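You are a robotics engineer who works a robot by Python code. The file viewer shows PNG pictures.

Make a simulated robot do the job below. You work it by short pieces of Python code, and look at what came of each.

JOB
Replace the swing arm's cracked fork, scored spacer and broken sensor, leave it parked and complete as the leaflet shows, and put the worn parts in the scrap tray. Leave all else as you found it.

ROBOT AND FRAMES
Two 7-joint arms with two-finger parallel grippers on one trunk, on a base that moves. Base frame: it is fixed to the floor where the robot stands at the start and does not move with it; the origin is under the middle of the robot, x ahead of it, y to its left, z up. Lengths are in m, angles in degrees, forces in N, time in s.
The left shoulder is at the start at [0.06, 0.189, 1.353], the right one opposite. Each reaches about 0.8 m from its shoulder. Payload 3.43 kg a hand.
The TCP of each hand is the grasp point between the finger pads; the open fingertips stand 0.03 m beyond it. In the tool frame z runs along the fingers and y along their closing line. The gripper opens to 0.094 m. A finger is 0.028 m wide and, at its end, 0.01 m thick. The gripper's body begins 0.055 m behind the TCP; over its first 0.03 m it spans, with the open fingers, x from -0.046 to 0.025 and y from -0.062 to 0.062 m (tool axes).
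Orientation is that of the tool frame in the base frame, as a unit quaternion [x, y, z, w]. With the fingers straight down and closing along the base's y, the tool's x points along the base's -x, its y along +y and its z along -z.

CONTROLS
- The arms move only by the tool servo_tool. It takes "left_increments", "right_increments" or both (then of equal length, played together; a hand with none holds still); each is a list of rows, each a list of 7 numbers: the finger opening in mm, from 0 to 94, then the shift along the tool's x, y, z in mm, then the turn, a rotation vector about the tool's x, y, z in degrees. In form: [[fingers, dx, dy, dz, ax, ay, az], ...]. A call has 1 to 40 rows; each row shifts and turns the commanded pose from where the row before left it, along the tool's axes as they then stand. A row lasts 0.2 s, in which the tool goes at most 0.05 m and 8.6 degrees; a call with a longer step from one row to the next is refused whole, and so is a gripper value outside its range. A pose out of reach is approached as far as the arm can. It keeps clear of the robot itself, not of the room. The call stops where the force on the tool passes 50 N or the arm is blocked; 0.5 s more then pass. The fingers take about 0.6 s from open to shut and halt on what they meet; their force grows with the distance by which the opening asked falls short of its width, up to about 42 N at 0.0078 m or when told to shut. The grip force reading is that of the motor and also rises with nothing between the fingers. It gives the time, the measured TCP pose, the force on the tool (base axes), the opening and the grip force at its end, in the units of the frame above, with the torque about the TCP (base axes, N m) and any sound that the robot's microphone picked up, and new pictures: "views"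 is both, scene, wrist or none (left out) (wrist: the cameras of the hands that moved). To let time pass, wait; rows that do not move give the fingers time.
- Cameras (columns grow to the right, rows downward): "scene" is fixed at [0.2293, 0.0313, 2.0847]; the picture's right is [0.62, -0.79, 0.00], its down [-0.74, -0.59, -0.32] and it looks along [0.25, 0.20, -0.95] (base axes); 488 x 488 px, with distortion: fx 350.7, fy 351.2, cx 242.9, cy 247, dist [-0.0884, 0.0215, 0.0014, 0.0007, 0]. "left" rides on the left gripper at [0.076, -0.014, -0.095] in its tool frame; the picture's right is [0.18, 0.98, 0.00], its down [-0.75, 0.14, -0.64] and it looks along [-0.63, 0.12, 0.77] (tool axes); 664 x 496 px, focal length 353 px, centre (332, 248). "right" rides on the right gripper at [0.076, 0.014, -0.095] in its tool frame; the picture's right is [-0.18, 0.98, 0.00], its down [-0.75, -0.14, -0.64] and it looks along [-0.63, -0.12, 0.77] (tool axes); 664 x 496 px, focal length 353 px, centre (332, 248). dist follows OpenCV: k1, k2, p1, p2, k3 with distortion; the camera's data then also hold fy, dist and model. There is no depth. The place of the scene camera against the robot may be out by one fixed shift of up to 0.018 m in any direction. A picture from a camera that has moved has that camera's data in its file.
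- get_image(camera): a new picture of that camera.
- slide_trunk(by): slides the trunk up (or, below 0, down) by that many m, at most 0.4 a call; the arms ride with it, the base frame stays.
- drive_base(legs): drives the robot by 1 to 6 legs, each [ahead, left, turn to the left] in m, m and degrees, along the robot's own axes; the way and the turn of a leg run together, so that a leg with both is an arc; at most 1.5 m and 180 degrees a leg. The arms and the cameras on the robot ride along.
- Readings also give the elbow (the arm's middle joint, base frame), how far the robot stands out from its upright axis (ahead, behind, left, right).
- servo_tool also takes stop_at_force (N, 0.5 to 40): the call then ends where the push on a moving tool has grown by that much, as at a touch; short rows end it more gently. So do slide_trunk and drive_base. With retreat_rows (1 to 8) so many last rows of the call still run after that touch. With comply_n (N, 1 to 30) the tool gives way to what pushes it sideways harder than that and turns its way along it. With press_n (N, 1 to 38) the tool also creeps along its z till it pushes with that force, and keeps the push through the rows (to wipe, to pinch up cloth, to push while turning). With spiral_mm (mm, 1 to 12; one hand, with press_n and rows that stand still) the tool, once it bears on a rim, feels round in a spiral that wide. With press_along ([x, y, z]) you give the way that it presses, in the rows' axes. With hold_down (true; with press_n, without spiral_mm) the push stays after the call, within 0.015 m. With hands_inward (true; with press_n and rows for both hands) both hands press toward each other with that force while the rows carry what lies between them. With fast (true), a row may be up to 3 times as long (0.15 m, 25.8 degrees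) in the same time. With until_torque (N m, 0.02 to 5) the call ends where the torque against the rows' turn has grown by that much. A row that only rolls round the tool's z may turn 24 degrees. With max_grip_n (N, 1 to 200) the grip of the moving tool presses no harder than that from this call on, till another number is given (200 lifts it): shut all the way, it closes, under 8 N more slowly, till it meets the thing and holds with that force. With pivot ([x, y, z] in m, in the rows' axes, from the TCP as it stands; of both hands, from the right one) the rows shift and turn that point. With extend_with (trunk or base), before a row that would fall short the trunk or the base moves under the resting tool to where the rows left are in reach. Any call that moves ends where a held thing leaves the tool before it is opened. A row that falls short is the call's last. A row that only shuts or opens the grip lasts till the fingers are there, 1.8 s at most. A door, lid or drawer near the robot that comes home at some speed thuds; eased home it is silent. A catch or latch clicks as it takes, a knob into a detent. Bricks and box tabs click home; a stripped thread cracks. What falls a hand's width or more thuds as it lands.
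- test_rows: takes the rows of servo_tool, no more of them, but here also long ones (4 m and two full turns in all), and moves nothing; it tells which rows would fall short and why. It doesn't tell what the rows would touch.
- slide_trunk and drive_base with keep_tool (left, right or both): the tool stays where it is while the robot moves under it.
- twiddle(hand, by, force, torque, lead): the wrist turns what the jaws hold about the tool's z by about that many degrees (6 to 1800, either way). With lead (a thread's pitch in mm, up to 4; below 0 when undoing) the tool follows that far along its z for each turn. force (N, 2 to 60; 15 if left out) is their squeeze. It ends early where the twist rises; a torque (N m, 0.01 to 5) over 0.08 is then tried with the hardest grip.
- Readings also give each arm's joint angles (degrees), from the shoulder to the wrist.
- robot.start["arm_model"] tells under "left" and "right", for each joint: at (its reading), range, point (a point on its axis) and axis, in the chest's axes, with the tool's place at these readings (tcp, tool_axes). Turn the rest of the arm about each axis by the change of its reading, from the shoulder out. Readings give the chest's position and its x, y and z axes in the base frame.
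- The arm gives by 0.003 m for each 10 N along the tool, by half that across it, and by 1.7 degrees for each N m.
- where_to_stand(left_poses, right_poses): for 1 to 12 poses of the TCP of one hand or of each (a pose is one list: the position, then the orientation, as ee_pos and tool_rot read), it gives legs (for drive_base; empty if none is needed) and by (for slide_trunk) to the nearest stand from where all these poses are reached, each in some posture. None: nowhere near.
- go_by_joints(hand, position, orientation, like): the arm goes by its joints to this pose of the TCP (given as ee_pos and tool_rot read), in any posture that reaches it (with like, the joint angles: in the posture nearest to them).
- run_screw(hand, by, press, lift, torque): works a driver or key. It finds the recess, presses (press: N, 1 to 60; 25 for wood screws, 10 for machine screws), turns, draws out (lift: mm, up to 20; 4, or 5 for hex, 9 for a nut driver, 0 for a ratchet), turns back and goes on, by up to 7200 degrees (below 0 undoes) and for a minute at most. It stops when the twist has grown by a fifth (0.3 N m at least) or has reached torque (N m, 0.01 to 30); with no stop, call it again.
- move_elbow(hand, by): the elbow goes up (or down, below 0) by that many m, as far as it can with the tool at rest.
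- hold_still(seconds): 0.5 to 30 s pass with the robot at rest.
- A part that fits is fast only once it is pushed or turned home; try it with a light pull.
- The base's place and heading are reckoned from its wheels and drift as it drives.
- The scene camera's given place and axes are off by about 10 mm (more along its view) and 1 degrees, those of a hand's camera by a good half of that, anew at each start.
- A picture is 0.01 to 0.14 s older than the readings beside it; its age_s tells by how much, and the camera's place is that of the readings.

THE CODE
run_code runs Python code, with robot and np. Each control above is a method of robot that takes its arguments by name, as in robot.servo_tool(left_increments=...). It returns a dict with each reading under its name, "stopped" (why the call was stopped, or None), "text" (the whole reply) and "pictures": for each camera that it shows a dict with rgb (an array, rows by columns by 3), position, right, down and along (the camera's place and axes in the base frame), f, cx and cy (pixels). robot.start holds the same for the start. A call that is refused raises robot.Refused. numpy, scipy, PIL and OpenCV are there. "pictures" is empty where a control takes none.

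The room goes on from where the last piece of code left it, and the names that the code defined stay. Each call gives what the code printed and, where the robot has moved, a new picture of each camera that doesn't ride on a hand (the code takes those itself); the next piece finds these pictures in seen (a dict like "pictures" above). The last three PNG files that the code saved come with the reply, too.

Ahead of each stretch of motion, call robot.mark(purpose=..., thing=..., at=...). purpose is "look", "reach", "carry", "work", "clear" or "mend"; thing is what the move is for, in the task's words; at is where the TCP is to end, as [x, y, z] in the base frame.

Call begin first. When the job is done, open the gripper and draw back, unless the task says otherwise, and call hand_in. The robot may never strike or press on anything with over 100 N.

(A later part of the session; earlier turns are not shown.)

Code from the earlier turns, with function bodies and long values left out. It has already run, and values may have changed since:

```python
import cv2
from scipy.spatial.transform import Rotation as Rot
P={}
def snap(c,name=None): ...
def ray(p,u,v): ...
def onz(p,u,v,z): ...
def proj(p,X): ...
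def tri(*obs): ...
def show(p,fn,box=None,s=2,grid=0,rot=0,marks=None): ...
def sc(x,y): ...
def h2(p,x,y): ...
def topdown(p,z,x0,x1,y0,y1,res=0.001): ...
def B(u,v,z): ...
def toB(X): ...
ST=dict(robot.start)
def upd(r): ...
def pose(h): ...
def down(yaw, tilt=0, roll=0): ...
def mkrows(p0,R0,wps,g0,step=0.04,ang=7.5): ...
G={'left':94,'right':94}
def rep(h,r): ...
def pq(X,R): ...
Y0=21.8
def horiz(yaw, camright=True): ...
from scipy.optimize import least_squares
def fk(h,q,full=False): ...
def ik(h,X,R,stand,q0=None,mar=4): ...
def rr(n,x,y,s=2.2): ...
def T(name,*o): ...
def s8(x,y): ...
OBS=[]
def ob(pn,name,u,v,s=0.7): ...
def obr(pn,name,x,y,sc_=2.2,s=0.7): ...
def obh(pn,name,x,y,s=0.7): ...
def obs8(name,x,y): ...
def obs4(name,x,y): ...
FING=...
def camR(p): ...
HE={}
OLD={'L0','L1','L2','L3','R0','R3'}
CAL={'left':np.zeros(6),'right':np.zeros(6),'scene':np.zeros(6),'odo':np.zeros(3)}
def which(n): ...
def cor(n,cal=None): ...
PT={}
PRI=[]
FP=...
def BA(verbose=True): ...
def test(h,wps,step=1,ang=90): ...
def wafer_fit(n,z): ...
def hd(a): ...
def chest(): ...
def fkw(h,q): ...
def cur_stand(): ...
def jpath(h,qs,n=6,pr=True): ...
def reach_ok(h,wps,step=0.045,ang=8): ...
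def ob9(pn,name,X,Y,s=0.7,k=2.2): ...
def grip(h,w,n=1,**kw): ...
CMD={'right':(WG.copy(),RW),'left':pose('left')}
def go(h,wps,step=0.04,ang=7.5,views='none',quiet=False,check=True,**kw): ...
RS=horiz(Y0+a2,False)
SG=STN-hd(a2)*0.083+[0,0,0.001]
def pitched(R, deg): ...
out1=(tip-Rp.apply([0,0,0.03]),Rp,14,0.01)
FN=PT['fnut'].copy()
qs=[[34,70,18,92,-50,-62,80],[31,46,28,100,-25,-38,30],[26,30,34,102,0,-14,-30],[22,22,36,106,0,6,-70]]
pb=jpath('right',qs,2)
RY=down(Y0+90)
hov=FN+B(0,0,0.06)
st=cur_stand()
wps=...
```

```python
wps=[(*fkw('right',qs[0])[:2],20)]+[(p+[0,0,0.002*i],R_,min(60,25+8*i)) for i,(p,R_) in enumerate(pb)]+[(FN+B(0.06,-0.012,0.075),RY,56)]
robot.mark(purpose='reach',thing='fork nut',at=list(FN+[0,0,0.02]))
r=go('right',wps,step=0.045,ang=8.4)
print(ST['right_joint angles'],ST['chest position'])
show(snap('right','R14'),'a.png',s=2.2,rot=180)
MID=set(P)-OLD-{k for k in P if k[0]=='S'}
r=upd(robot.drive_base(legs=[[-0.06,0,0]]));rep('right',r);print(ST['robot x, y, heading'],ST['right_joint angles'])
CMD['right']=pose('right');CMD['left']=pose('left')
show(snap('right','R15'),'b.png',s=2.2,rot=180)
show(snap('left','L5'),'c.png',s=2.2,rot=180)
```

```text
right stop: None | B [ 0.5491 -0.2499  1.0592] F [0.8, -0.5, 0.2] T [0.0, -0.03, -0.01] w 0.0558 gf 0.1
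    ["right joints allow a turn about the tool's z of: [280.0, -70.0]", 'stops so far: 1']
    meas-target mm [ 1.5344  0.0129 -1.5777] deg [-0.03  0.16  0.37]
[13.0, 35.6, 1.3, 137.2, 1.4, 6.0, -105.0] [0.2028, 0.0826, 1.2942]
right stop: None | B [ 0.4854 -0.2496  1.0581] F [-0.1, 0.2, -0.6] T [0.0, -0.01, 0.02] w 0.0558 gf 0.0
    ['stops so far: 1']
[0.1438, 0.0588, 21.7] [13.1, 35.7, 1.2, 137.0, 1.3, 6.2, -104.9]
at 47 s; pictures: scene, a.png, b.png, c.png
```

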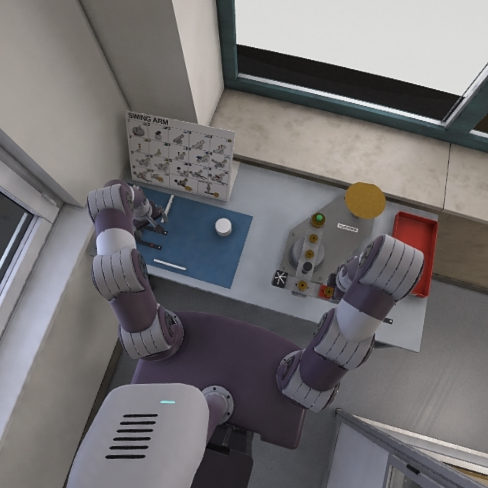

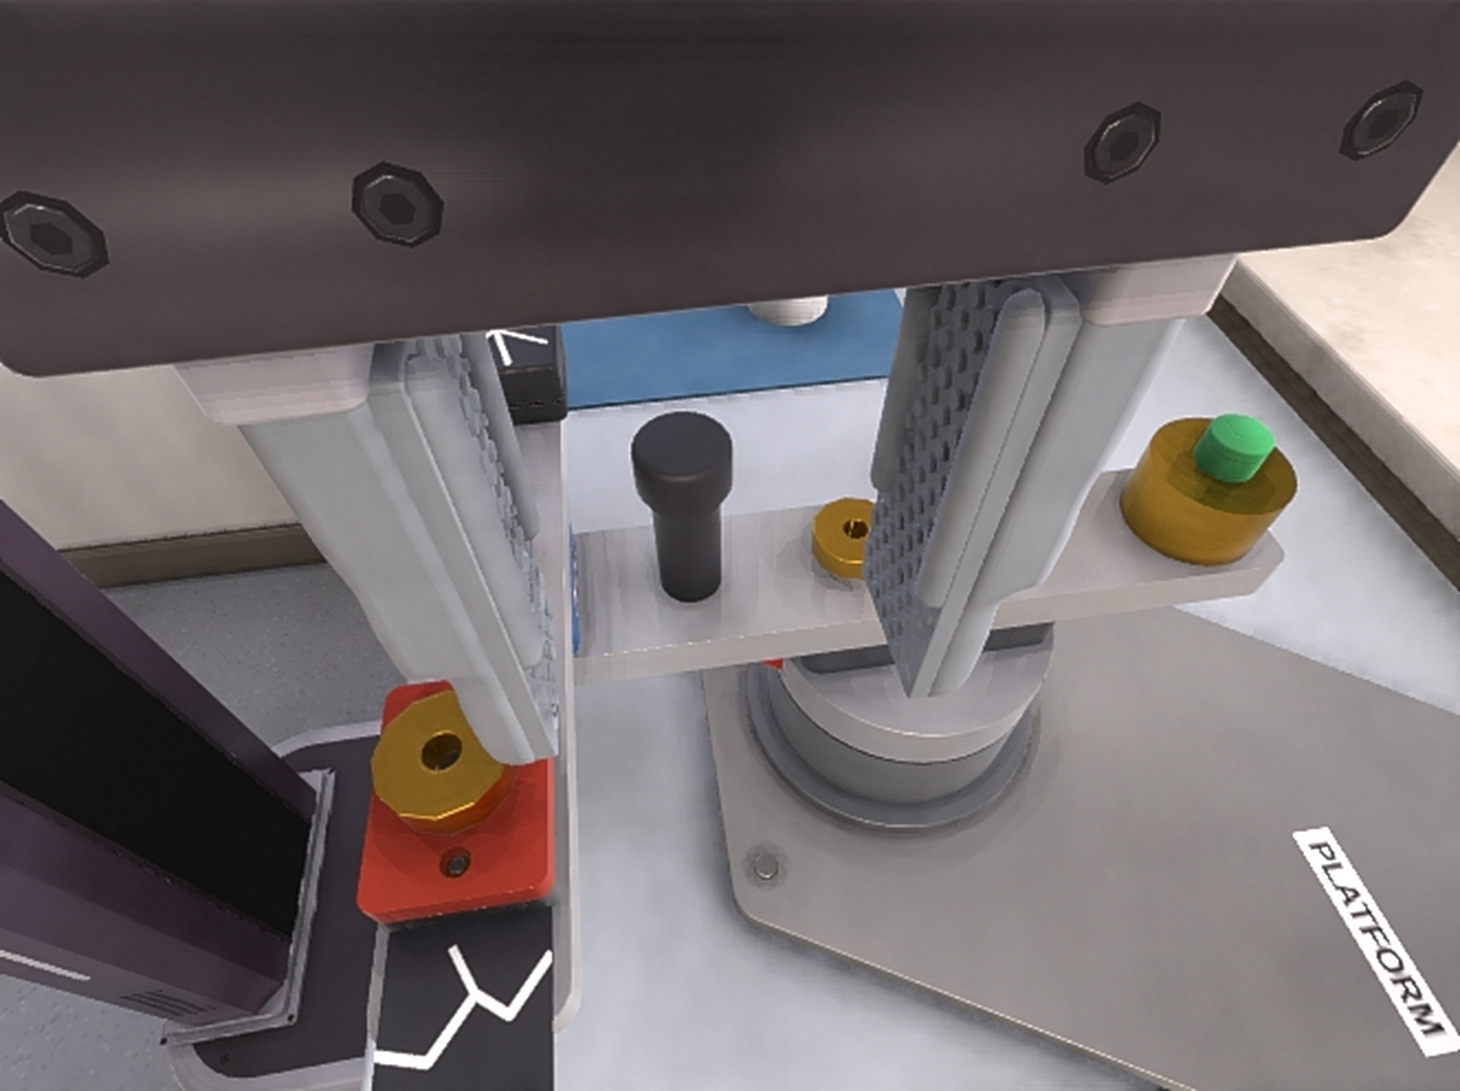

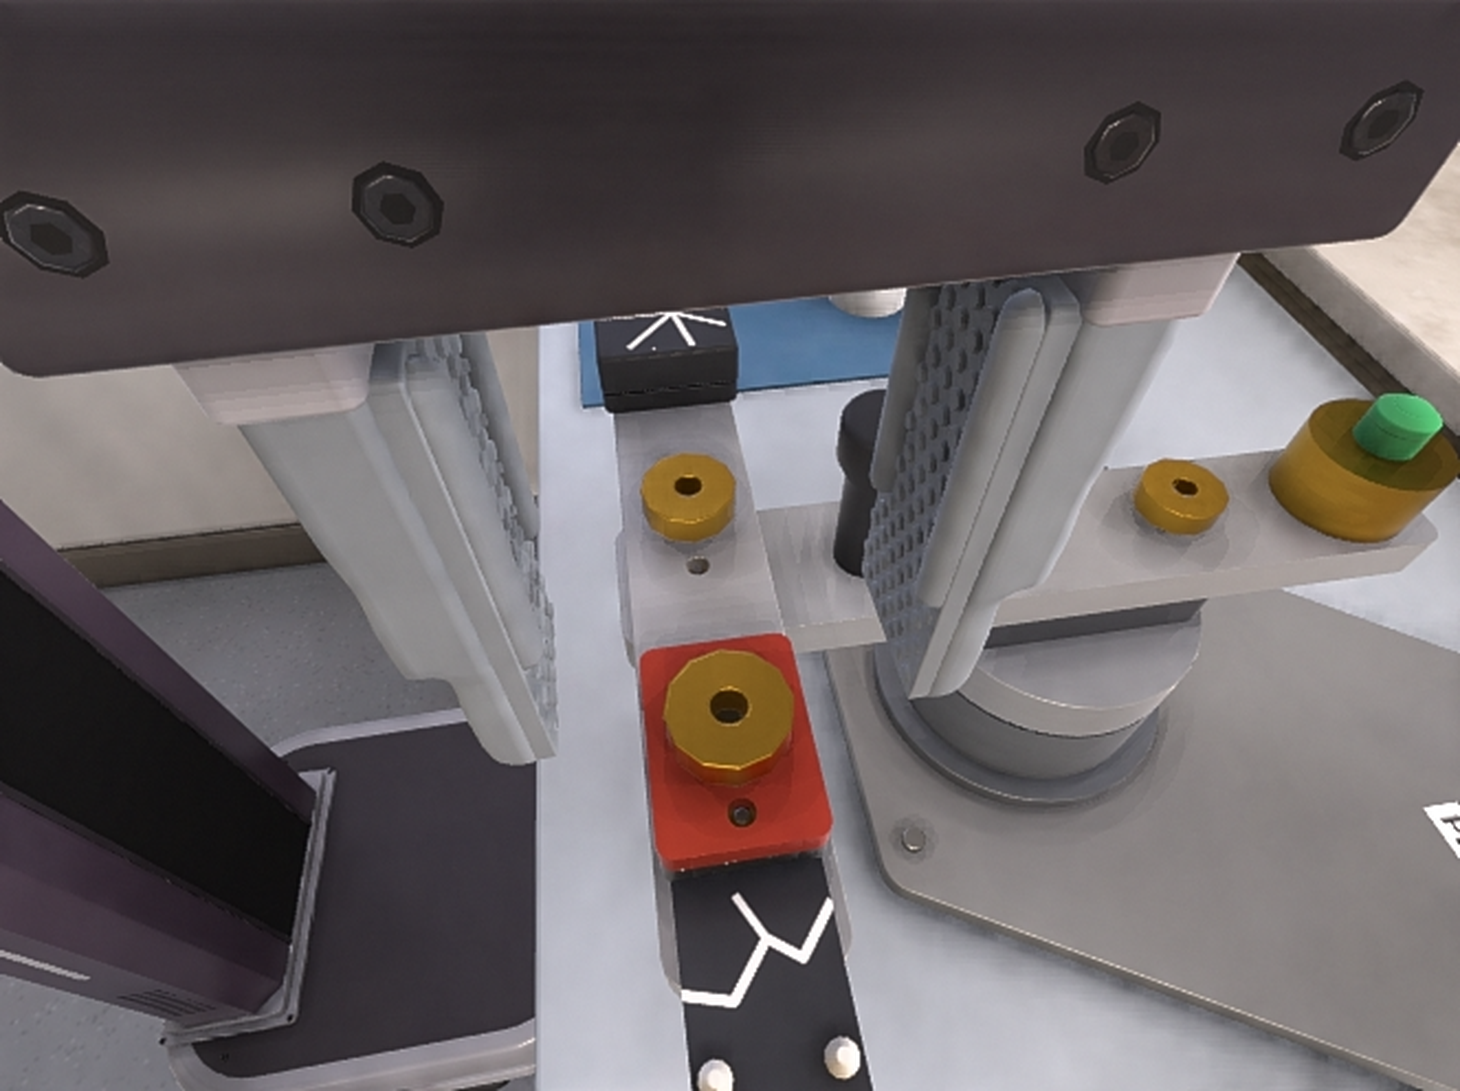

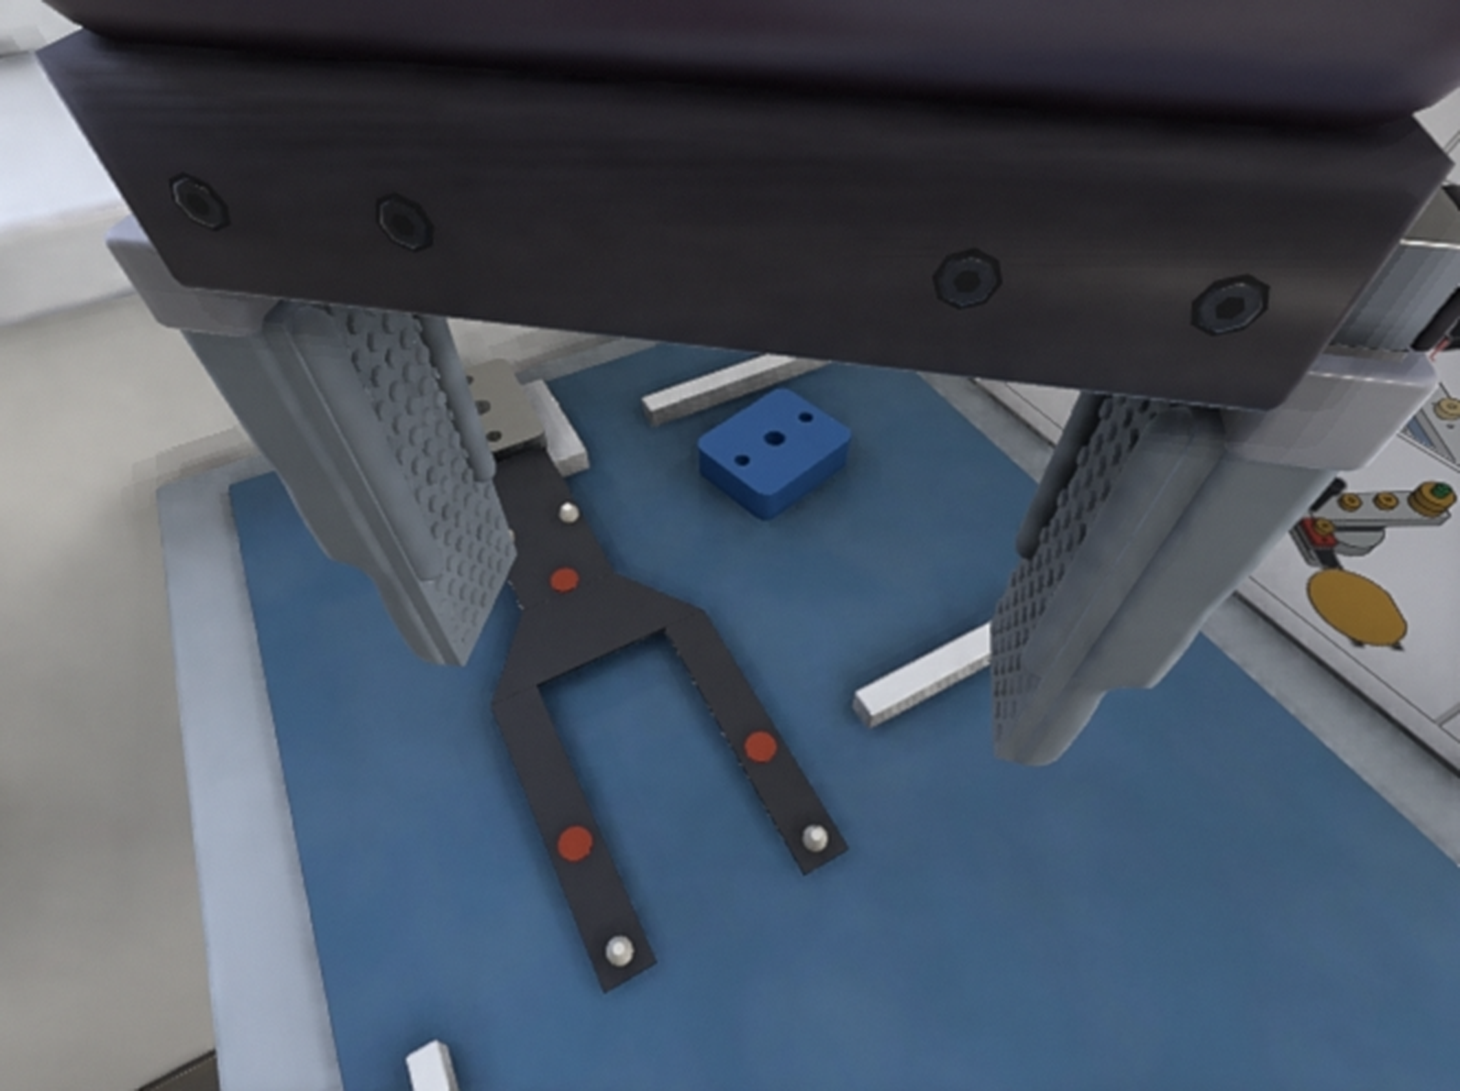

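```python
r=robot.get_image(camera='right');print(r['text']);print([k for k in r])
for h in('right','left'):
    r=robot.get_image(camera=h);pc=r['pictures'][h]
    if h+'_ee_pos' in r:
        p=np.array(r[h+'_ee_pos']);R=Rot.from_quat(r[h+'_tool_rot'])
    else: p,R=pose(h)
    print(h,R.inv().apply(pc['position']-p),R.inv().as_matrix()@camR(pc),pc['position'],P['R15' if h=='right' else 'L5']['position'])
```

```text
taken
['stopped', 'text', 'taken', 'pictures']
right [ 0.0755  0.0145 -0.0948] [[-0.1859 -0.7511 -0.6335]
 [ 0.9825 -0.1416 -0.1204]
 [ 0.0007 -0.6448  0.7643]] [ 0.5587 -0.1268  1.1529] [ 0.5587 -0.1268  1.1529]
left [ 0.0749 -0.0145 -0.0954] [[ 0.1834 -0.7536 -0.6313]
 [ 0.983   0.1403  0.1182]
 [-0.0005 -0.6423  0.7665]] [0.3633 0.5133 1.0446] [0.3633 0.5133 1.0446]
at 47 s; pictures: none, as the robot has not moved
```

```python
from scipy.sparse import lil_matrix
for h,sg in(('left',1),('right',-1)):
    al=np.array([-0.631,0.1172*sg,0.7667]);al/=np.linalg.norm(al);ri=np.array([0.1826*sg,0.9832,0]);ri-=al*(al@ri);ri/=np.linalg.norm(ri)
    HE[h]=(np.array([0.076,-0.0141*sg,-0.095]),np.stack([ri,np.cross(al,ri),al],1))
CAL['odo2']=np.zeros(3);DP={}
def rod(v): return cv2.Rodrigues(np.array(v,float))[0]
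def cor(n,cal=None,dp=None):
    cal=cal or CAL
    p=dict(P[n]);c=cal[which(n)];Rc=camR(p)
    d=DP.get(n,np.zeros(6)) if dp is None else dp
    pos=p['position']+Rc@c[:3]+d[:3];Rc=rod(d[3:])@Rc@rod(c[3:])
    for grp,key in((n in OLD,'odo'),(n in OLD or n in MID,'odo2')):
        if grp:
            o=cal[key];Ro=rod([0,0,o[2]]);c0=np.array([.2,.08,0]);pos=Ro@(pos-c0)+c0+[o[0],o[1],0];Rc=Ro@Rc
    p.update(position=pos,right=Rc[:,0],down=Rc[:,1],along=Rc[:,2]);return p
def hecor(h,cal=None):
    cal=cal or CAL;t,Rc=HE[h];return t+Rc@cal[h][:3],Rc@rod(cal[h][3:])
def toolcam(h,n=None):
    t,Rc=hecor(h);d=dict(position=t,right=Rc[:,0],down=Rc[:,1],along=Rc[:,2],f=353.3,cx=332.,cy=248.)
    if n:d['rgb']=P[n]['rgb']
    return d
def picpose(n):
    p=cor(n);t,Rc=hecor(which(n));Rt=camR(p)@Rc.T;return p['position']-Rt@t,Rot.from_matrix(Rt)
TOBS=[]  # (hand, tool point or name, u, v, sigma)
def BA(verbose=True):
    names=sorted({o[1] for o in OBS if sum(1 for k in OBS if k[1]==o[1])>1})
    for n in names:
        if n not in PT: PT[n]=tri(*[(cor(o[0]),o[2],o[3]) for o in OBS if o[1]==n])[0]
    obs=[o for o in OBS if o[1] in names];fk_=list(FP)
    pics=sorted({o[0] for o in obs});idx={n:i for i,n in enumerate(names)};hp=[p for p in pics if p[0]!='S']
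    grp={pn:([idx[o[1]] for o in obs if o[0]==pn],np.array([o[2:5] for o in obs if o[0]==pn]),[o[1] for o in obs if o[0]==pn]) for pn in pics}
    x0=np.r_[CAL['left'],CAL['right'],CAL['scene'],CAL['odo'],CAL['odo2'],np.concatenate([FP[k] for k in fk_]),np.concatenate([DP.get(p,np.zeros(6)) for p in hp]),np.concatenate([PT[n] for n in names])]
    k0=36+6*len(hp)
    def un(x): return {'left':x[:6],'right':x[6:12],'scene':x[12:18],'odo':x[18:21],'odo2':x[21:24]},dict(zip(fk_,x[24:36].reshape(4,3))),dict(zip(hp,x[36:k0].reshape(-1,6))),x[k0:].reshape(-1,3)
    def f(x,lab=None):
        cal,fp,dp,X=un(x);r=[]
        for pn in pics:
            ii,a,nn=grp[pn];p=cor(pn,cal,dp.get(pn,np.zeros(6)))
            if pn[0]=='S': uv=np.atleast_2d(proj(p,X[ii]))
            else:
                c=(X[ii]-p['position'])@camR(p);uv=c[:,:2]/c[:,2:]*353.3+[332,248]
            e=uv-a[:,:2]
            if lab is not None: lab+=[(pn,n,k.round(1)) for n,k in zip(nn,e) if np.abs(k).max()>1.5]
            r.append((e/a[:,2:]).ravel())
        r.append((x[36:k0].reshape(-1,6)/([.0006]*3+[.002]*3)).ravel())
        for h,s in (('left',2.4),('right',2.2)):
            t,Rc=hecor(h,cal)
            for n,sg,px,py in FING[h]:
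                c=Rc.T@(fp[n]*[1,sg,1]-t);e=np.array([332+353.3*c[0]/c[2]-(664-px/s-.5),248+353.3*c[1]/c[2]-(496-py/s-.5)])
                r.append(e/(0.7 if n[0]=='s' else 1.5))
            r.append(cal[h]/([.003,.003,.007]+[.01]*3))
        r.append(cal['scene']/([.015]*3+[.017]*3));r.append(cal['odo']/[.005,.005,.01]);r.append(cal['odo2']/[.002,.002,.004])
        r.append(np.array([(fp['t1'][1]-.047)/.0007,(fp['t2'][1]-.047)/.0007,(fp['t1'][2]-.0295)/.0015,(fp['t2'][2]-fp['t1'][2])/.001,(fp['t1'][0]+fp['t2'][0])/.0007]))
        d=dict(zip(names,X))
        for g in PRI: r.append(np.atleast_1d(g(d)))
        return np.concatenate(r)
    s=least_squares(f,x0,loss='soft_l1',x_scale=0.001,max_nfev=12)
    cal,fp,dp,X=un(s.x);CAL.update(cal);FP.update(fp);PT.update(zip(names,X));DP.update(dp)
    lab=[];f(s.x,lab)
    if verbose:
        print('cost',round(s.cost,1),len(s.fun),'bad',lab)
        for k in('left','right','scene'):print(k,CAL[k][:3]*1000,np.degrees(CAL[k][3:]))
        print('odo',CAL['odo'],CAL['odo2'],FP)
obr('R14','fnut',441,750);obr('R15','fnut',728,705)
obr('R14','ch2',456,863);obr('R15','ch2',741,813);obr('R3','ch2',549,412)
obr('R15','lnut',687,485);obr('R14','hn1',855,527);obr('R15','hn2',1184,486)
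obr('R14','sFR',765,865);obr('R15','sFR',913,838)
obr('R14','green',1243,434);obr('R15','green',1408,411);obr('R14','knob',681,443)
obr('R14','crk',475,995);obr('R15','crk',767,938);obr('R4','crk',1374,994)
obr('R15','opinNB',843,1058,s=1.2)
obr('R15','lh2',697,565);obr('R15','matFR',582,406)
obr('L5','bh1',742,460);obr('L5','bh2',774,438);obr('L5','bh3',806,417);obr('L4','bh1',622,631)
obr('L5','redN',564,579);obr('L5','redB',760,746);obr('L5','redF',574,843);obr('L5','pinB',815,838);obr('L5','pinF',619,950);obr('L5','pinNB',569,511);obr('L4','pinNB',466,683);obr('L5','matFL',230,487)
obr('L5','fh1',493,436);obr('L5','fh2',483,407,s=1.5);obr('L3','fh2',227,418,s=1.2);ob('S0','fh2',40+427/6-.5,140+506/6-.5,.5);ob('S0','fh1',40+453/6-.5,140+511/6-.5,.5)
import time;t0=time.time();BA();print(time.time()-t0)
for n in sorted(PT):print(n,toB(PT[n]))
```

```text
cost 63.7 441 bad [('R14', 'hn1', array([-1.6, -3.5])), ('R15', 'hn2', array([-0.7, -2.8])), ('R5', 'sBB', array([-0.9,  1.5]))]
left [-0.4885 -0.7309 -1.2248] [0.5547 0.4163 0.0439]
right [-2.0393 -0.2857 11.526 ] [ 0.9088  0.5301 -0.519 ]
scene [-5.3751  6.3066 -9.5538] [-0.5207 -0.8682  0.725 ]
odo [ 0.0033 -0.0018  0.0009] [ 0.0005  0.0004 -0.0007] {'s1': array([ 0.0239,  0.0403, -0.0638]), 's2': array([ 0.0236,  0.0223, -0.0637]), 't1': array([0.0141, 0.0478, 0.0287]), 't2': array([-0.0133,  0.0476,  0.0285])}
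2.029736042022705
bh1 [0.6399 0.5325 0.8276]
bh2 [0.6592 0.5408 0.8225]
bh3 [0.6785 0.5465 0.8209]
ch1 [ 0.4886 -0.2193  0.97  ]
ch2 [ 0.488  -0.2573  0.9703]
crk [ 0.4893 -0.2805  0.9558]
fh1 [0.5582 0.5959 0.8263]
fh2 [0.558  0.6146 0.827 ]
fnut [ 0.488  -0.2381  0.9854]
green [ 0.7402 -0.1565  0.9638]
hn1 [ 0.6108 -0.1551  0.9354]
hn2 [ 0.6712 -0.156   0.9352]
knob [ 0.5513 -0.1534  0.9869]
leafBR [0.784  0.1961 0.8018]
lnut [ 0.49   -0.1532  0.9685]
matBL [0.7553 0.6428 0.8039]
matBR [0.7464 0.0835 0.8038]
matFL [0.4511 0.6467 0.8038]
matFR [0.443  0.0879 0.8038]
opinNB [ 0.5002 -0.3045  0.9583]
opinTB [ 0.5158 -0.4546  0.9603]
opinTF [ 0.4532 -0.4542  0.9593]
pinB [0.587  0.3987 0.8054]
pinF [0.5231 0.4011 0.802 ]
pinNB [0.5702 0.5428 0.8259]
pinNF [0.5434 0.5501 0.8165]
redB [0.5873 0.4319 0.8063]
redF [0.5228 0.4327 0.8069]
redN [0.5564 0.5222 0.8134]
sBB [ 0.9204 -0.2542  0.8151]
sBL [ 0.7117 -0.0862  0.8148]
sBR [ 0.9218 -0.3674  0.8132]
sFL [ 0.5699 -0.0838  0.8149]
sFR [ 0.5679 -0.2242  0.815 ]
stB [ 0.9034 -0.3091  0.9334]
stL [ 0.8513 -0.2763  0.9337]
stLb [ 0.8474 -0.2768  0.9141]
stR [ 0.8495 -0.3394  0.9335]
stRb [ 0.8568 -0.3384  0.908 ]
white [0.6626 0.178  0.8452]
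at 47 s; pictures: none, as the robot has not moved
```

```python
YL=Y0-0.6  # heading of the swing arm's beam
RY=down(YL+90)
FN=PT['fnut'].copy()
NG=FN+[0,0,0.0175]
robot.mark(purpose='reach',thing='fork nut',at=list(NG))
r=go('right',[(NG+[0,0,0.022],RY,42,0.02),(NG,RY,42,0.011)])
show(snap('right','R16'),'a.png',(200,60,460,320),s=5,rot=180,marks=None)
print(toB(picpose('R16')[0]))
```

```text
right stop: None | B [ 0.4904 -0.2386  1.0045] F [-0.8, 0.6, 0.5] T [0.02, 0.03, 0.02] w 0.0416 gf 0.0
    ["right joints allow a turn about the tool's z of: [360.0, -230.0]", 'stops so far: 1']
    meas-target mm [ 2.3733 -0.4769  1.5679] deg [-0.16 -0.03 -0.01]
[ 0.489  -0.2393  1.0021]
at 49 s; pictures: scene, a.png
```

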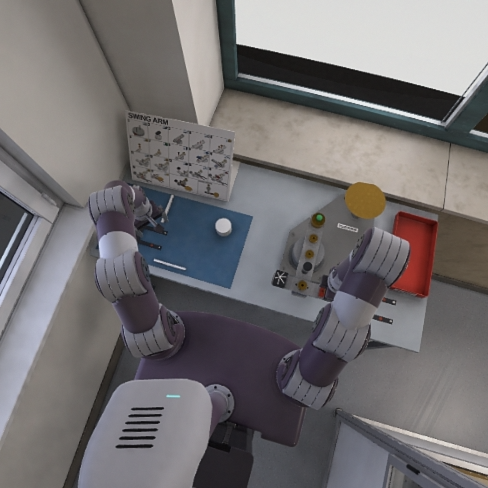

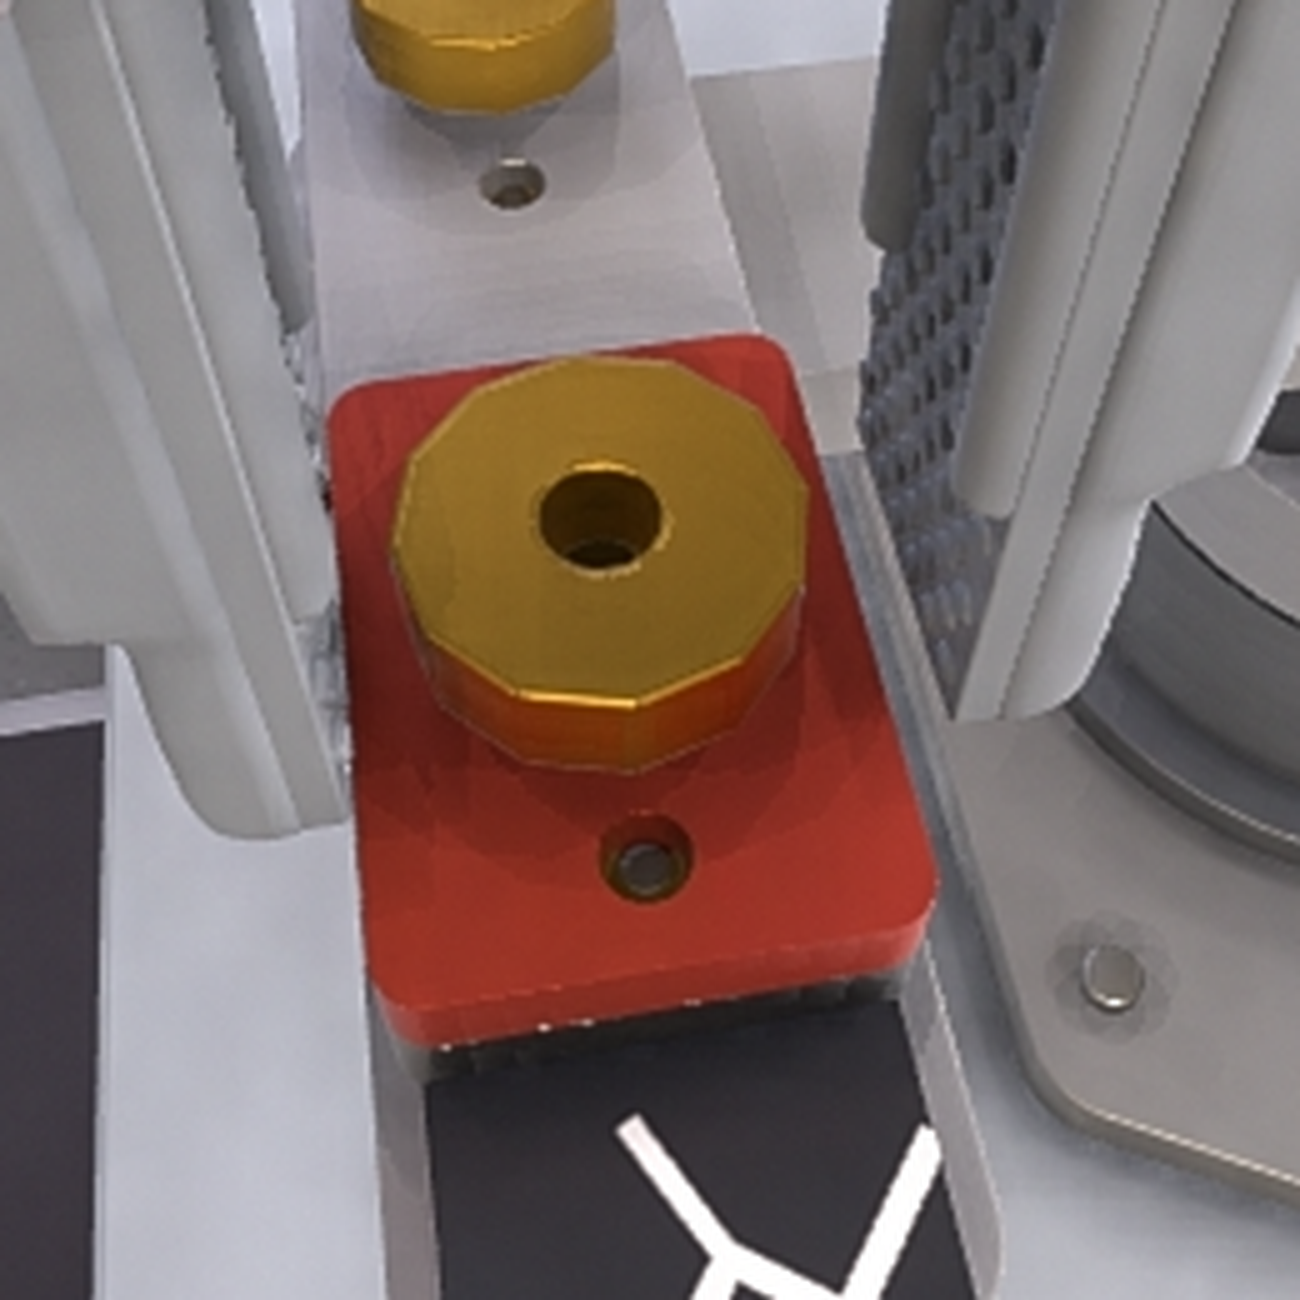

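```python
def cr(box,s,X,Y): return box[2]-X/s-.5,box[3]-Y/s-.5
BX=(200,60,460,320)
def obc(pn,name,X,Y,box=BX,s=5,sg=0.4): ob(pn,name,*cr(box,s,X,Y),sg)
def tz(h,X,Y,z,box=BX,s=5): return onz(toolcam(h),*cr(box,s,X,Y),z)*1000
obc('R16','fnut',602,521);obc('R16','ch2',647,859);obc('R16','lh2',512,183);obc('R16','crk',728,1263,sg=.7);obc('R16','sFR',1112,975,sg=.7)
OBS[:]=[o for o in OBS if not((o[0],o[1]) in(('R14','hn1'),('R15','hn2')))]
BA()
p,R=picpose('R16');print(toB(p))
for n in('fnut','ch2','ch1','lh2','lnut'):print(n,toB(PT[n]),R.inv().apply(PT[n]-p)*1000)
print(tz('right',602,521,0.0175),tz('right',392,548,0.0175),tz('right',808,492,0.0175))
for xy in((330,410),(372,990),(938,890),(790,350)):print(tz('right',*xy,0.0325))
```

```text
cost 37.5 455 bad [('R5', 'sBB', array([-0.5,  1.6]))]
left [-0.0191 -0.3566 -0.8919] [ 0.5063  0.2121 -0.0517]
right [-2.1122  0.1831 11.6166] [ 0.9187  0.4866 -0.3991]
scene [-7.4946  5.0745 -9.3462] [-0.54   -0.7818  0.833 ]
odo [ 0.0017 -0.0001 -0.0012] [ 0.0004  0.0008 -0.0012] {'s1': array([ 0.0245,  0.0394, -0.0645]), 's2': array([ 0.0243,  0.0217, -0.0645]), 't1': array([0.0137, 0.0478, 0.0284]), 't2': array([-0.0135,  0.0475,  0.0282])}
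[ 0.4896 -0.2374  1.0025]
fnut [ 0.4882 -0.2375  0.9851] [ 0.1418  1.4333 17.4267]
ch2 [ 0.4879 -0.2563  0.9699] [18.9317  1.4657 32.619 ]
ch1 [ 0.4889 -0.2187  0.9696] [-18.7392   0.9533  32.8233]
lh2 [ 0.4896 -0.1695  0.9504] [-67.9843   0.9424  52.0317]
lnut [ 0.4904 -0.1524  0.969 ] [-85.0077   0.3084  33.3884]
[ 0.2435  1.4019 17.5   ] [-0.0693 16.1378 17.5   ] [  0.3461 -13.4283  17.5   ]
[-24.7602  20.9104  32.5   ]
[24.8134 21.2653 32.5   ]
[ 24.6669 -18.031   32.5   ]
[-24.3982 -18.8335  32.5   ]
at 49 s; pictures: none, as the robot has not moved
```

```python
def sync(h,n): 
    p,R=picpose(n);CMD[h]=(p,CMD[h][1])
sync('right','R16')
NG=PT['fnut']+[0,0,0.0175]
robot.mark(purpose='work',thing='fork nut',at=list(NG))
r=go('right',[(NG,RY,36)],max_grip_n=200)
r=upd(robot.twiddle(hand='right',by=-360,force=25,torque=1.0,lead=-1.5));print(r['text'])
show(snap('right','R17'),'a.png',BX,s=5,rot=180)
```

```text
right stop: None | B [ 0.4884 -0.2378  1.0047] F [0.1, 0.1, 0.5] T [-0.01, -0.01, -0.03] w 0.0355 gf 0.0
    ["right joints allow a turn about the tool's z of: [360.0, -230.0]", 'stops so far: 1']
    meas-target mm [ 0.2269 -0.2631  2.1316] deg [-0.16 -0.03 -0.01]
time: 90.0
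left_ee_pos: [0.3731, 0.5889, 0.9492]
left_tool_rot: [-0.585, 0.811, -0.001, 0.0]
left_force: [0.3, -0.2, -0.1]
left_mean force: [0.11, -0.08, -0.11]
left_wrist_torque: [0.03, 0.01, 0.02]
left_grip_width: 0.0942
left_grip_force: 0.1
left_joint angles: [32.2, 41.5, 39.9, 73.9, 0.0, 24.7, 17.7]
left_elbow: [0.2862, 0.4704, 1.3897]
right_ee_pos: [0.5433, -0.0388, 1.0048]
right_tool_rot: [0.834, -0.552, -0.003, 0.006]
right_force: [0.2, -0.6, -0.4]
right_mean force: [-0.06, -0.29, 0.22]
right_wrist_torque: [-0.02, 0.01, -0.01]
right_grip_width: 0.045
right_grip_force: 0.1
right_joint angles: [10.1, 44.5, -0.4, 135.9, -9.2, 0.7, -92.2]
right_elbow: [0.5089, -0.0438, 1.4824]
trunk travel left (down, up): [-0.85, 0.14]
robot x, y, heading: [0.1441, 0.0589, 21.7]
stands out: [0.467, 0.245, 0.46, 0.342]
chest position: [0.1449, 0.0599, 1.278]
chest axes: [[0.9295, 0.3687, -0.0018], [-0.3687, 0.9295, -0.0005], [0.0015, 0.0012, 1.0]]
stops so far: 1
fingers rolled: -360.0
strokes: 5
at 90 s; pictures: scene, a.png
```

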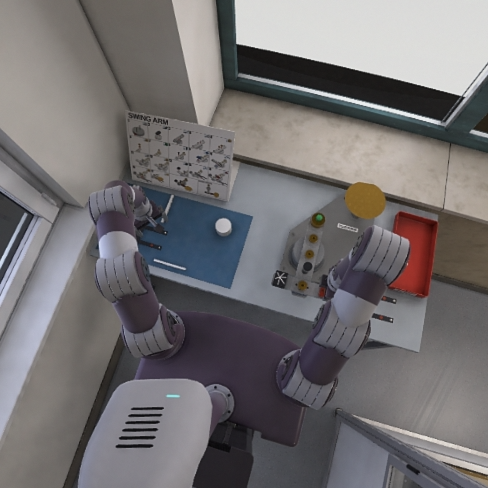

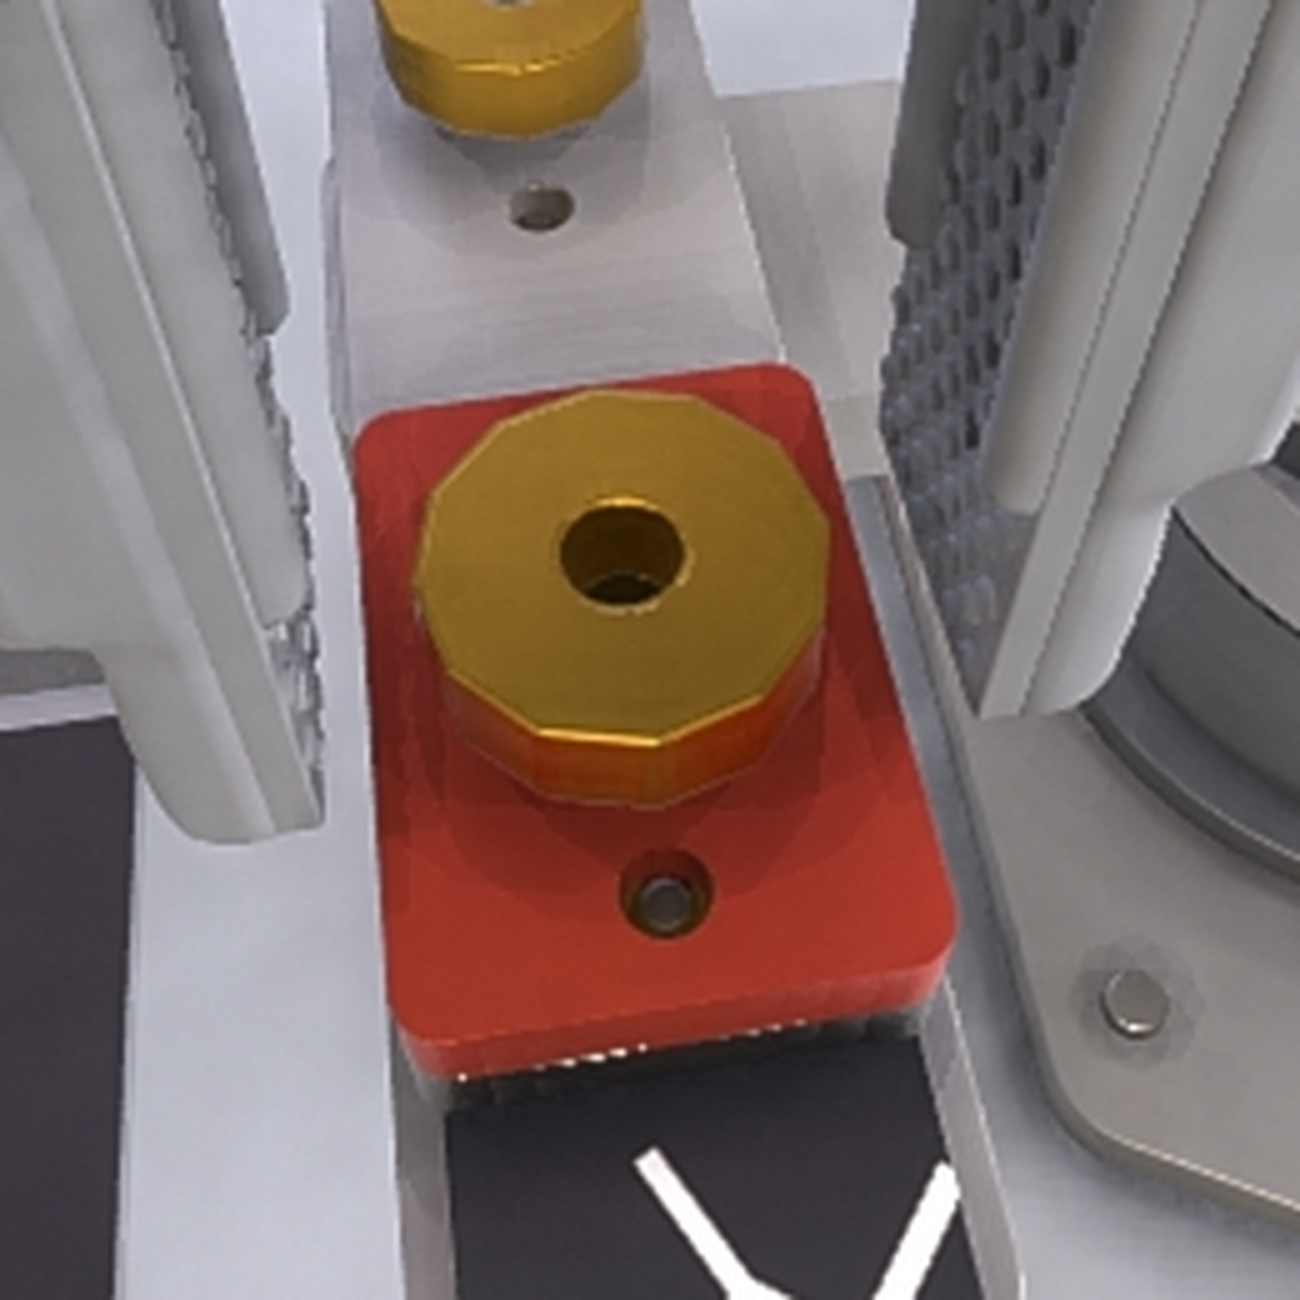

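```python
obc('R17','ch2',666,893);obc('R17','lh2',541,208);obc('R17','sFR',1136,1002,sg=.7)
BA(False);sync('right','R17');p,R=picpose('R17');print(toB(p),(R*RY.inv()).as_rotvec(degrees=True))
print(R.inv().apply(PT['fnut']-p)*1000,tz('right',623,554,PT['fnut'][2]*-1+p[2]))
CMD['right']=(p,R);G['right']=45
robot.mark(purpose='work',thing='fork nut',at=list(NG))
r=go('right',[(NG,RY,38)])
r=grip('right',0)
show(snap('right','R18'),'a.png',BX,s=5,rot=180)
```

```text
[ 0.4892 -0.2359  1.0056] [-0.2702  0.696   1.5251]
[ 1.3518  0.416  20.4636] [ 1.2047  0.0659 20.4567]
right stop: None | B [ 0.488  -0.2383  1.0029] F [0.3, 0.9, -0.3] T [0.01, 0.0, 0.0] w 0.0381 gf 0.0
    ["right joints allow a turn about the tool's z of: [360.0, -230.0]", 'stops so far: 1']
    meas-target mm [-0.1816 -0.7459  0.3316] deg [ 0.25 -0.03  0.24]
right stop: None | B [ 0.4895 -0.2379  1.002 ] F [2.7, 1.6, 0.4] T [0.07, -0.05, 0.0] w 0.0292 gf 41.6
    ["right joints allow a turn about the tool's z of: [360.0, -230.0]", 'stops so far: 1']
at 91 s; pictures: scene, a.png
```

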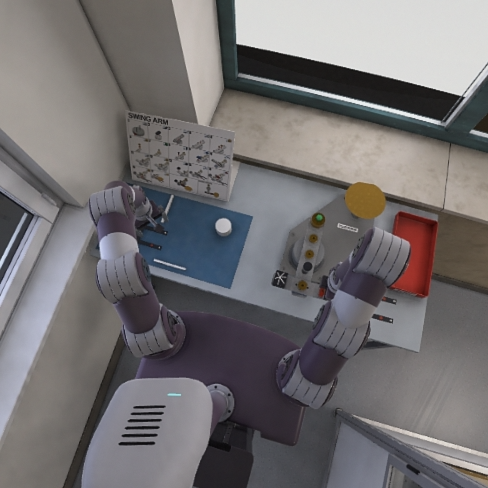

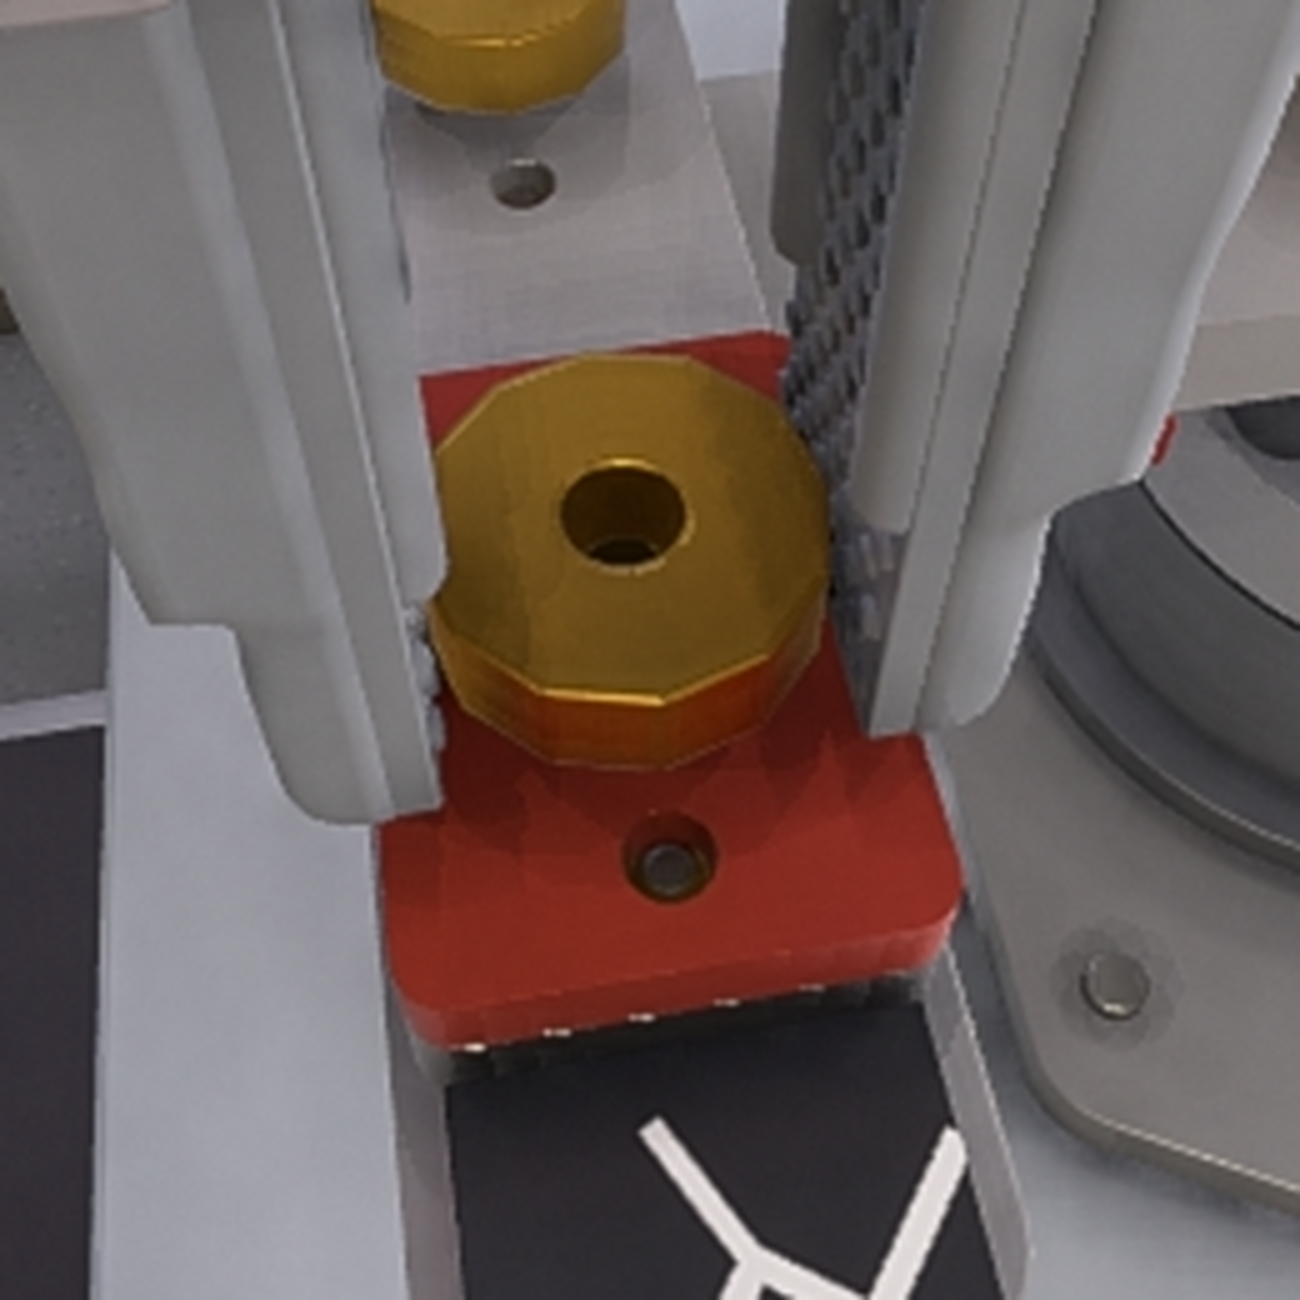

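```python
def roll(h,deg,g,per=8,dz=0,**kw):
    n=int(np.ceil(abs(deg)/per))
    rows=[[float(g),0,0,dz/n,0,0,deg/n]]*n
    r=upd(robot.servo_tool(**{h+'_increments':rows},**kw));G[h]=g
    p,R=CMD[h]
    if r['stopped']: CMD[h]=(p,pose(h)[1])
    else: CMD[h]=(p+R.apply([0,0,dz/1000]),R*Rot.from_euler('z',deg,degrees=True))
    rep(h,r);print('    yaw now',yaw_of(pose(h)[1]),ST[h+'_joint angles']);return r
def yaw_of(R): x=R.apply([-1,0,0]);return round(float(np.degrees(np.arctan2(x[1],x[0]))),1)
r=roll('right',-40,0,per=5,until_torque=0.8)
show(snap('right','R19'),'a.png',BX,s=5,rot=180)
```

```text
right stop: None | B [ 0.4901 -0.2398  1.0024] F [1.6, -0.2, 2.0] T [0.09, 0.01, -0.28] w 0.0269 gf 41.9
    ["right joints allow a turn about the tool's z of: [360.0, -190.0]", 'stops so far: 1']
    yaw now 151.0 [10.8, 43.4, 0.5, 136.2, -39.4, -0.3, -100.7]
at 94 s; pictures: scene, a.png
```

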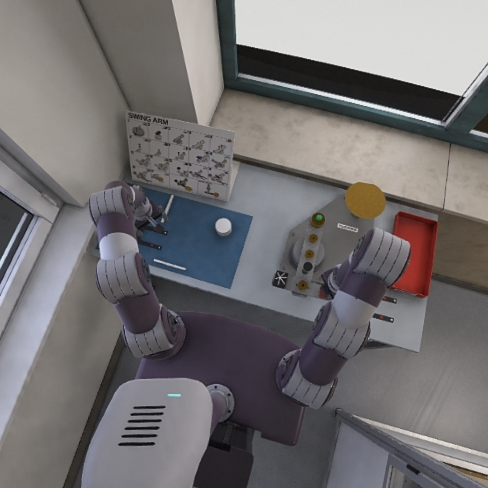

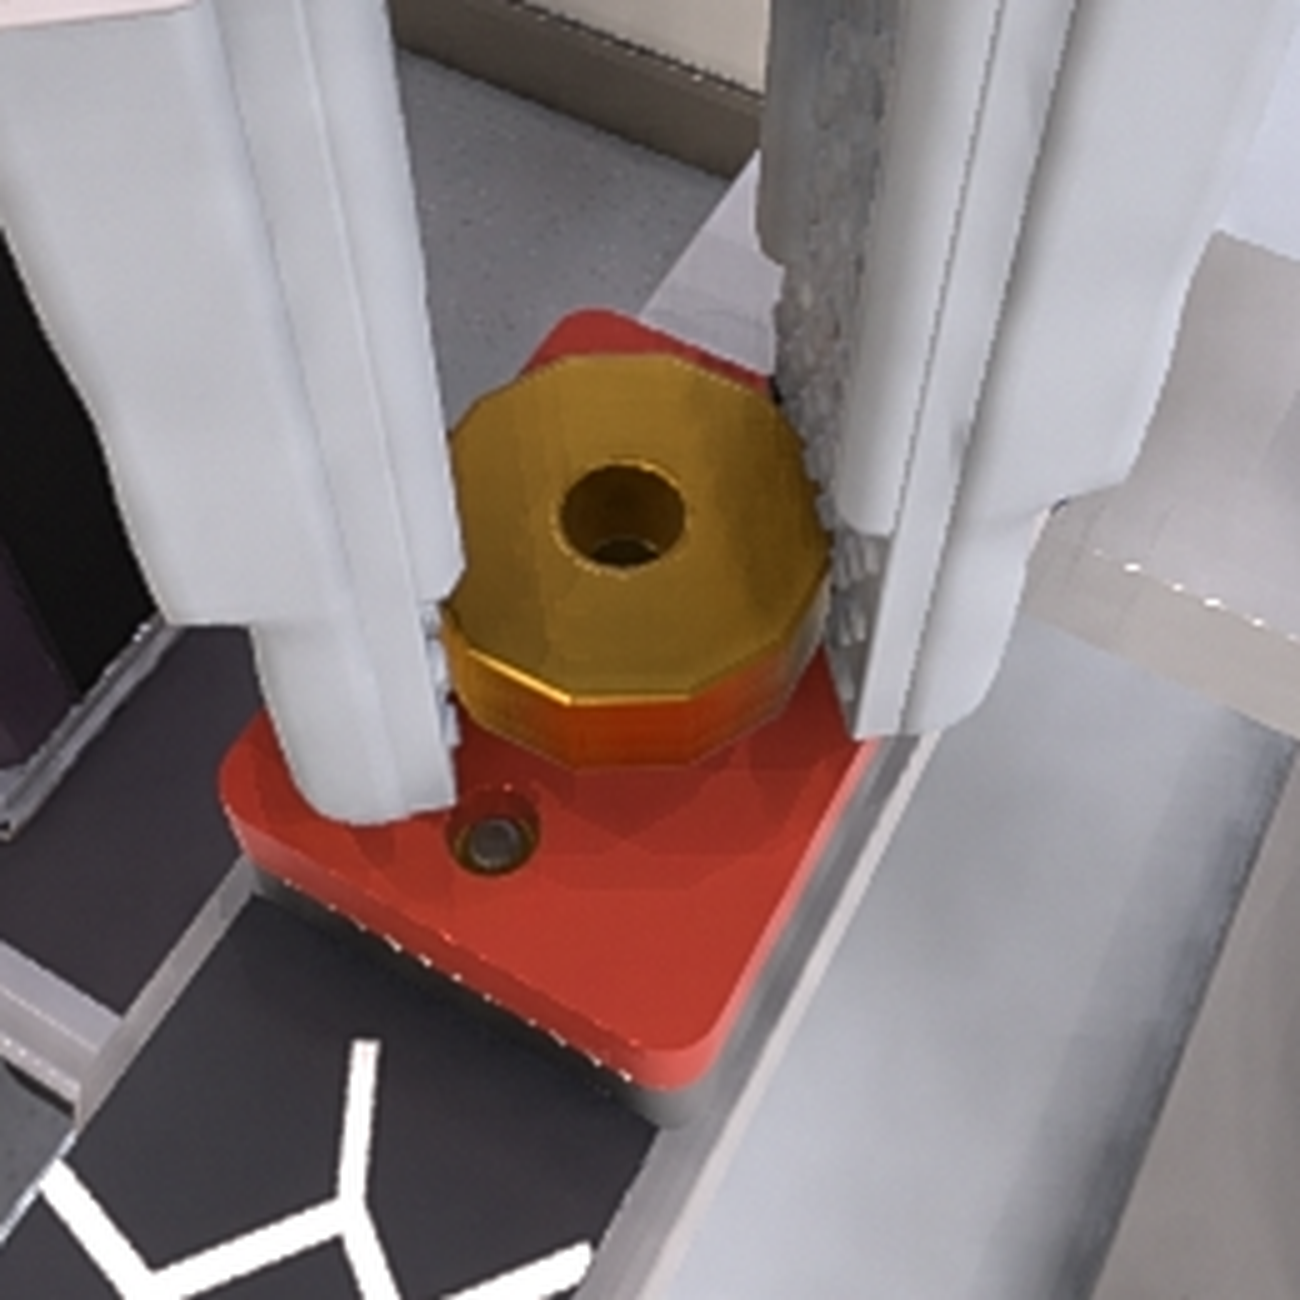

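```python
def ang(n,c,pts,z):
    p=cor(n);C=toB(onz(p,*cr(BX,5,*c),z))
    out=[]
    for q in pts:
        d=toB(onz(p,*cr(BX,5,*q),z))-C;out.append((round(np.degrees(np.arctan2(d[1],d[0]))%30,1),round(np.hypot(d[0],d[1])*1000,1)))
    return C,out
for n,c,pts in(('R16',(602,521),[(520,697),(637,705),(745,660)]),('R17',(623,554),[(540,737),(660,743),(765,697)]),('R18',(624,515),[(541,693),(662,700),(769,655)]),('R19',(623,516),[(572,702),(693,696),(468,655)])):
    print(n,ang(n,c,pts,0.9851))
print(toB(onz(cor('R19'),*cr(BX,5,492,833),0.9699)),toB(onz(cor('R18'),*cr(BX,5,669,858),0.9699)))
r=upd(robot.hold_still(seconds=0.5));rep('right',r);print(r['right_mean force'])
```

```text
R16 (array([ 0.4886, -0.2373,  0.9851]), [(np.float64(28.8), np.float64(14.8)), (np.float64(29.1), np.float64(14.6)), (np.float64(0.5), np.float64(14.7))])
R17 (array([ 0.4889, -0.2371,  0.9851]), [(np.float64(0.1), np.float64(15.3)), (np.float64(0.7), np.float64(15.0)), (np.float64(1.1), np.float64(14.9))])
R18 (array([ 0.4878, -0.2387,  0.9851]), [(np.float64(28.7), np.float64(14.9)), (np.float64(29.6), np.float64(14.6)), (np.float64(0.5), np.float64(14.7))])
R19 (array([ 0.4887, -0.2388,  0.9851]), [(np.float64(16.5), np.float64(14.8)), (np.float64(17.3), np.float64(14.8)), (np.float64(16.4), np.float64(15.0))])
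[ 0.4887 -0.2578  0.9699] [ 0.4876 -0.2575  0.9699]
right stop: None | B [ 0.4901 -0.2398  1.0024] F [2.8, 1.0, 2.2] T [0.07, 0.01, -0.23] w 0.0269 gf 41.8
    ['stops so far: 1']
[1.81, 0.46, 2.29]
at 94 s; pictures: scene
```

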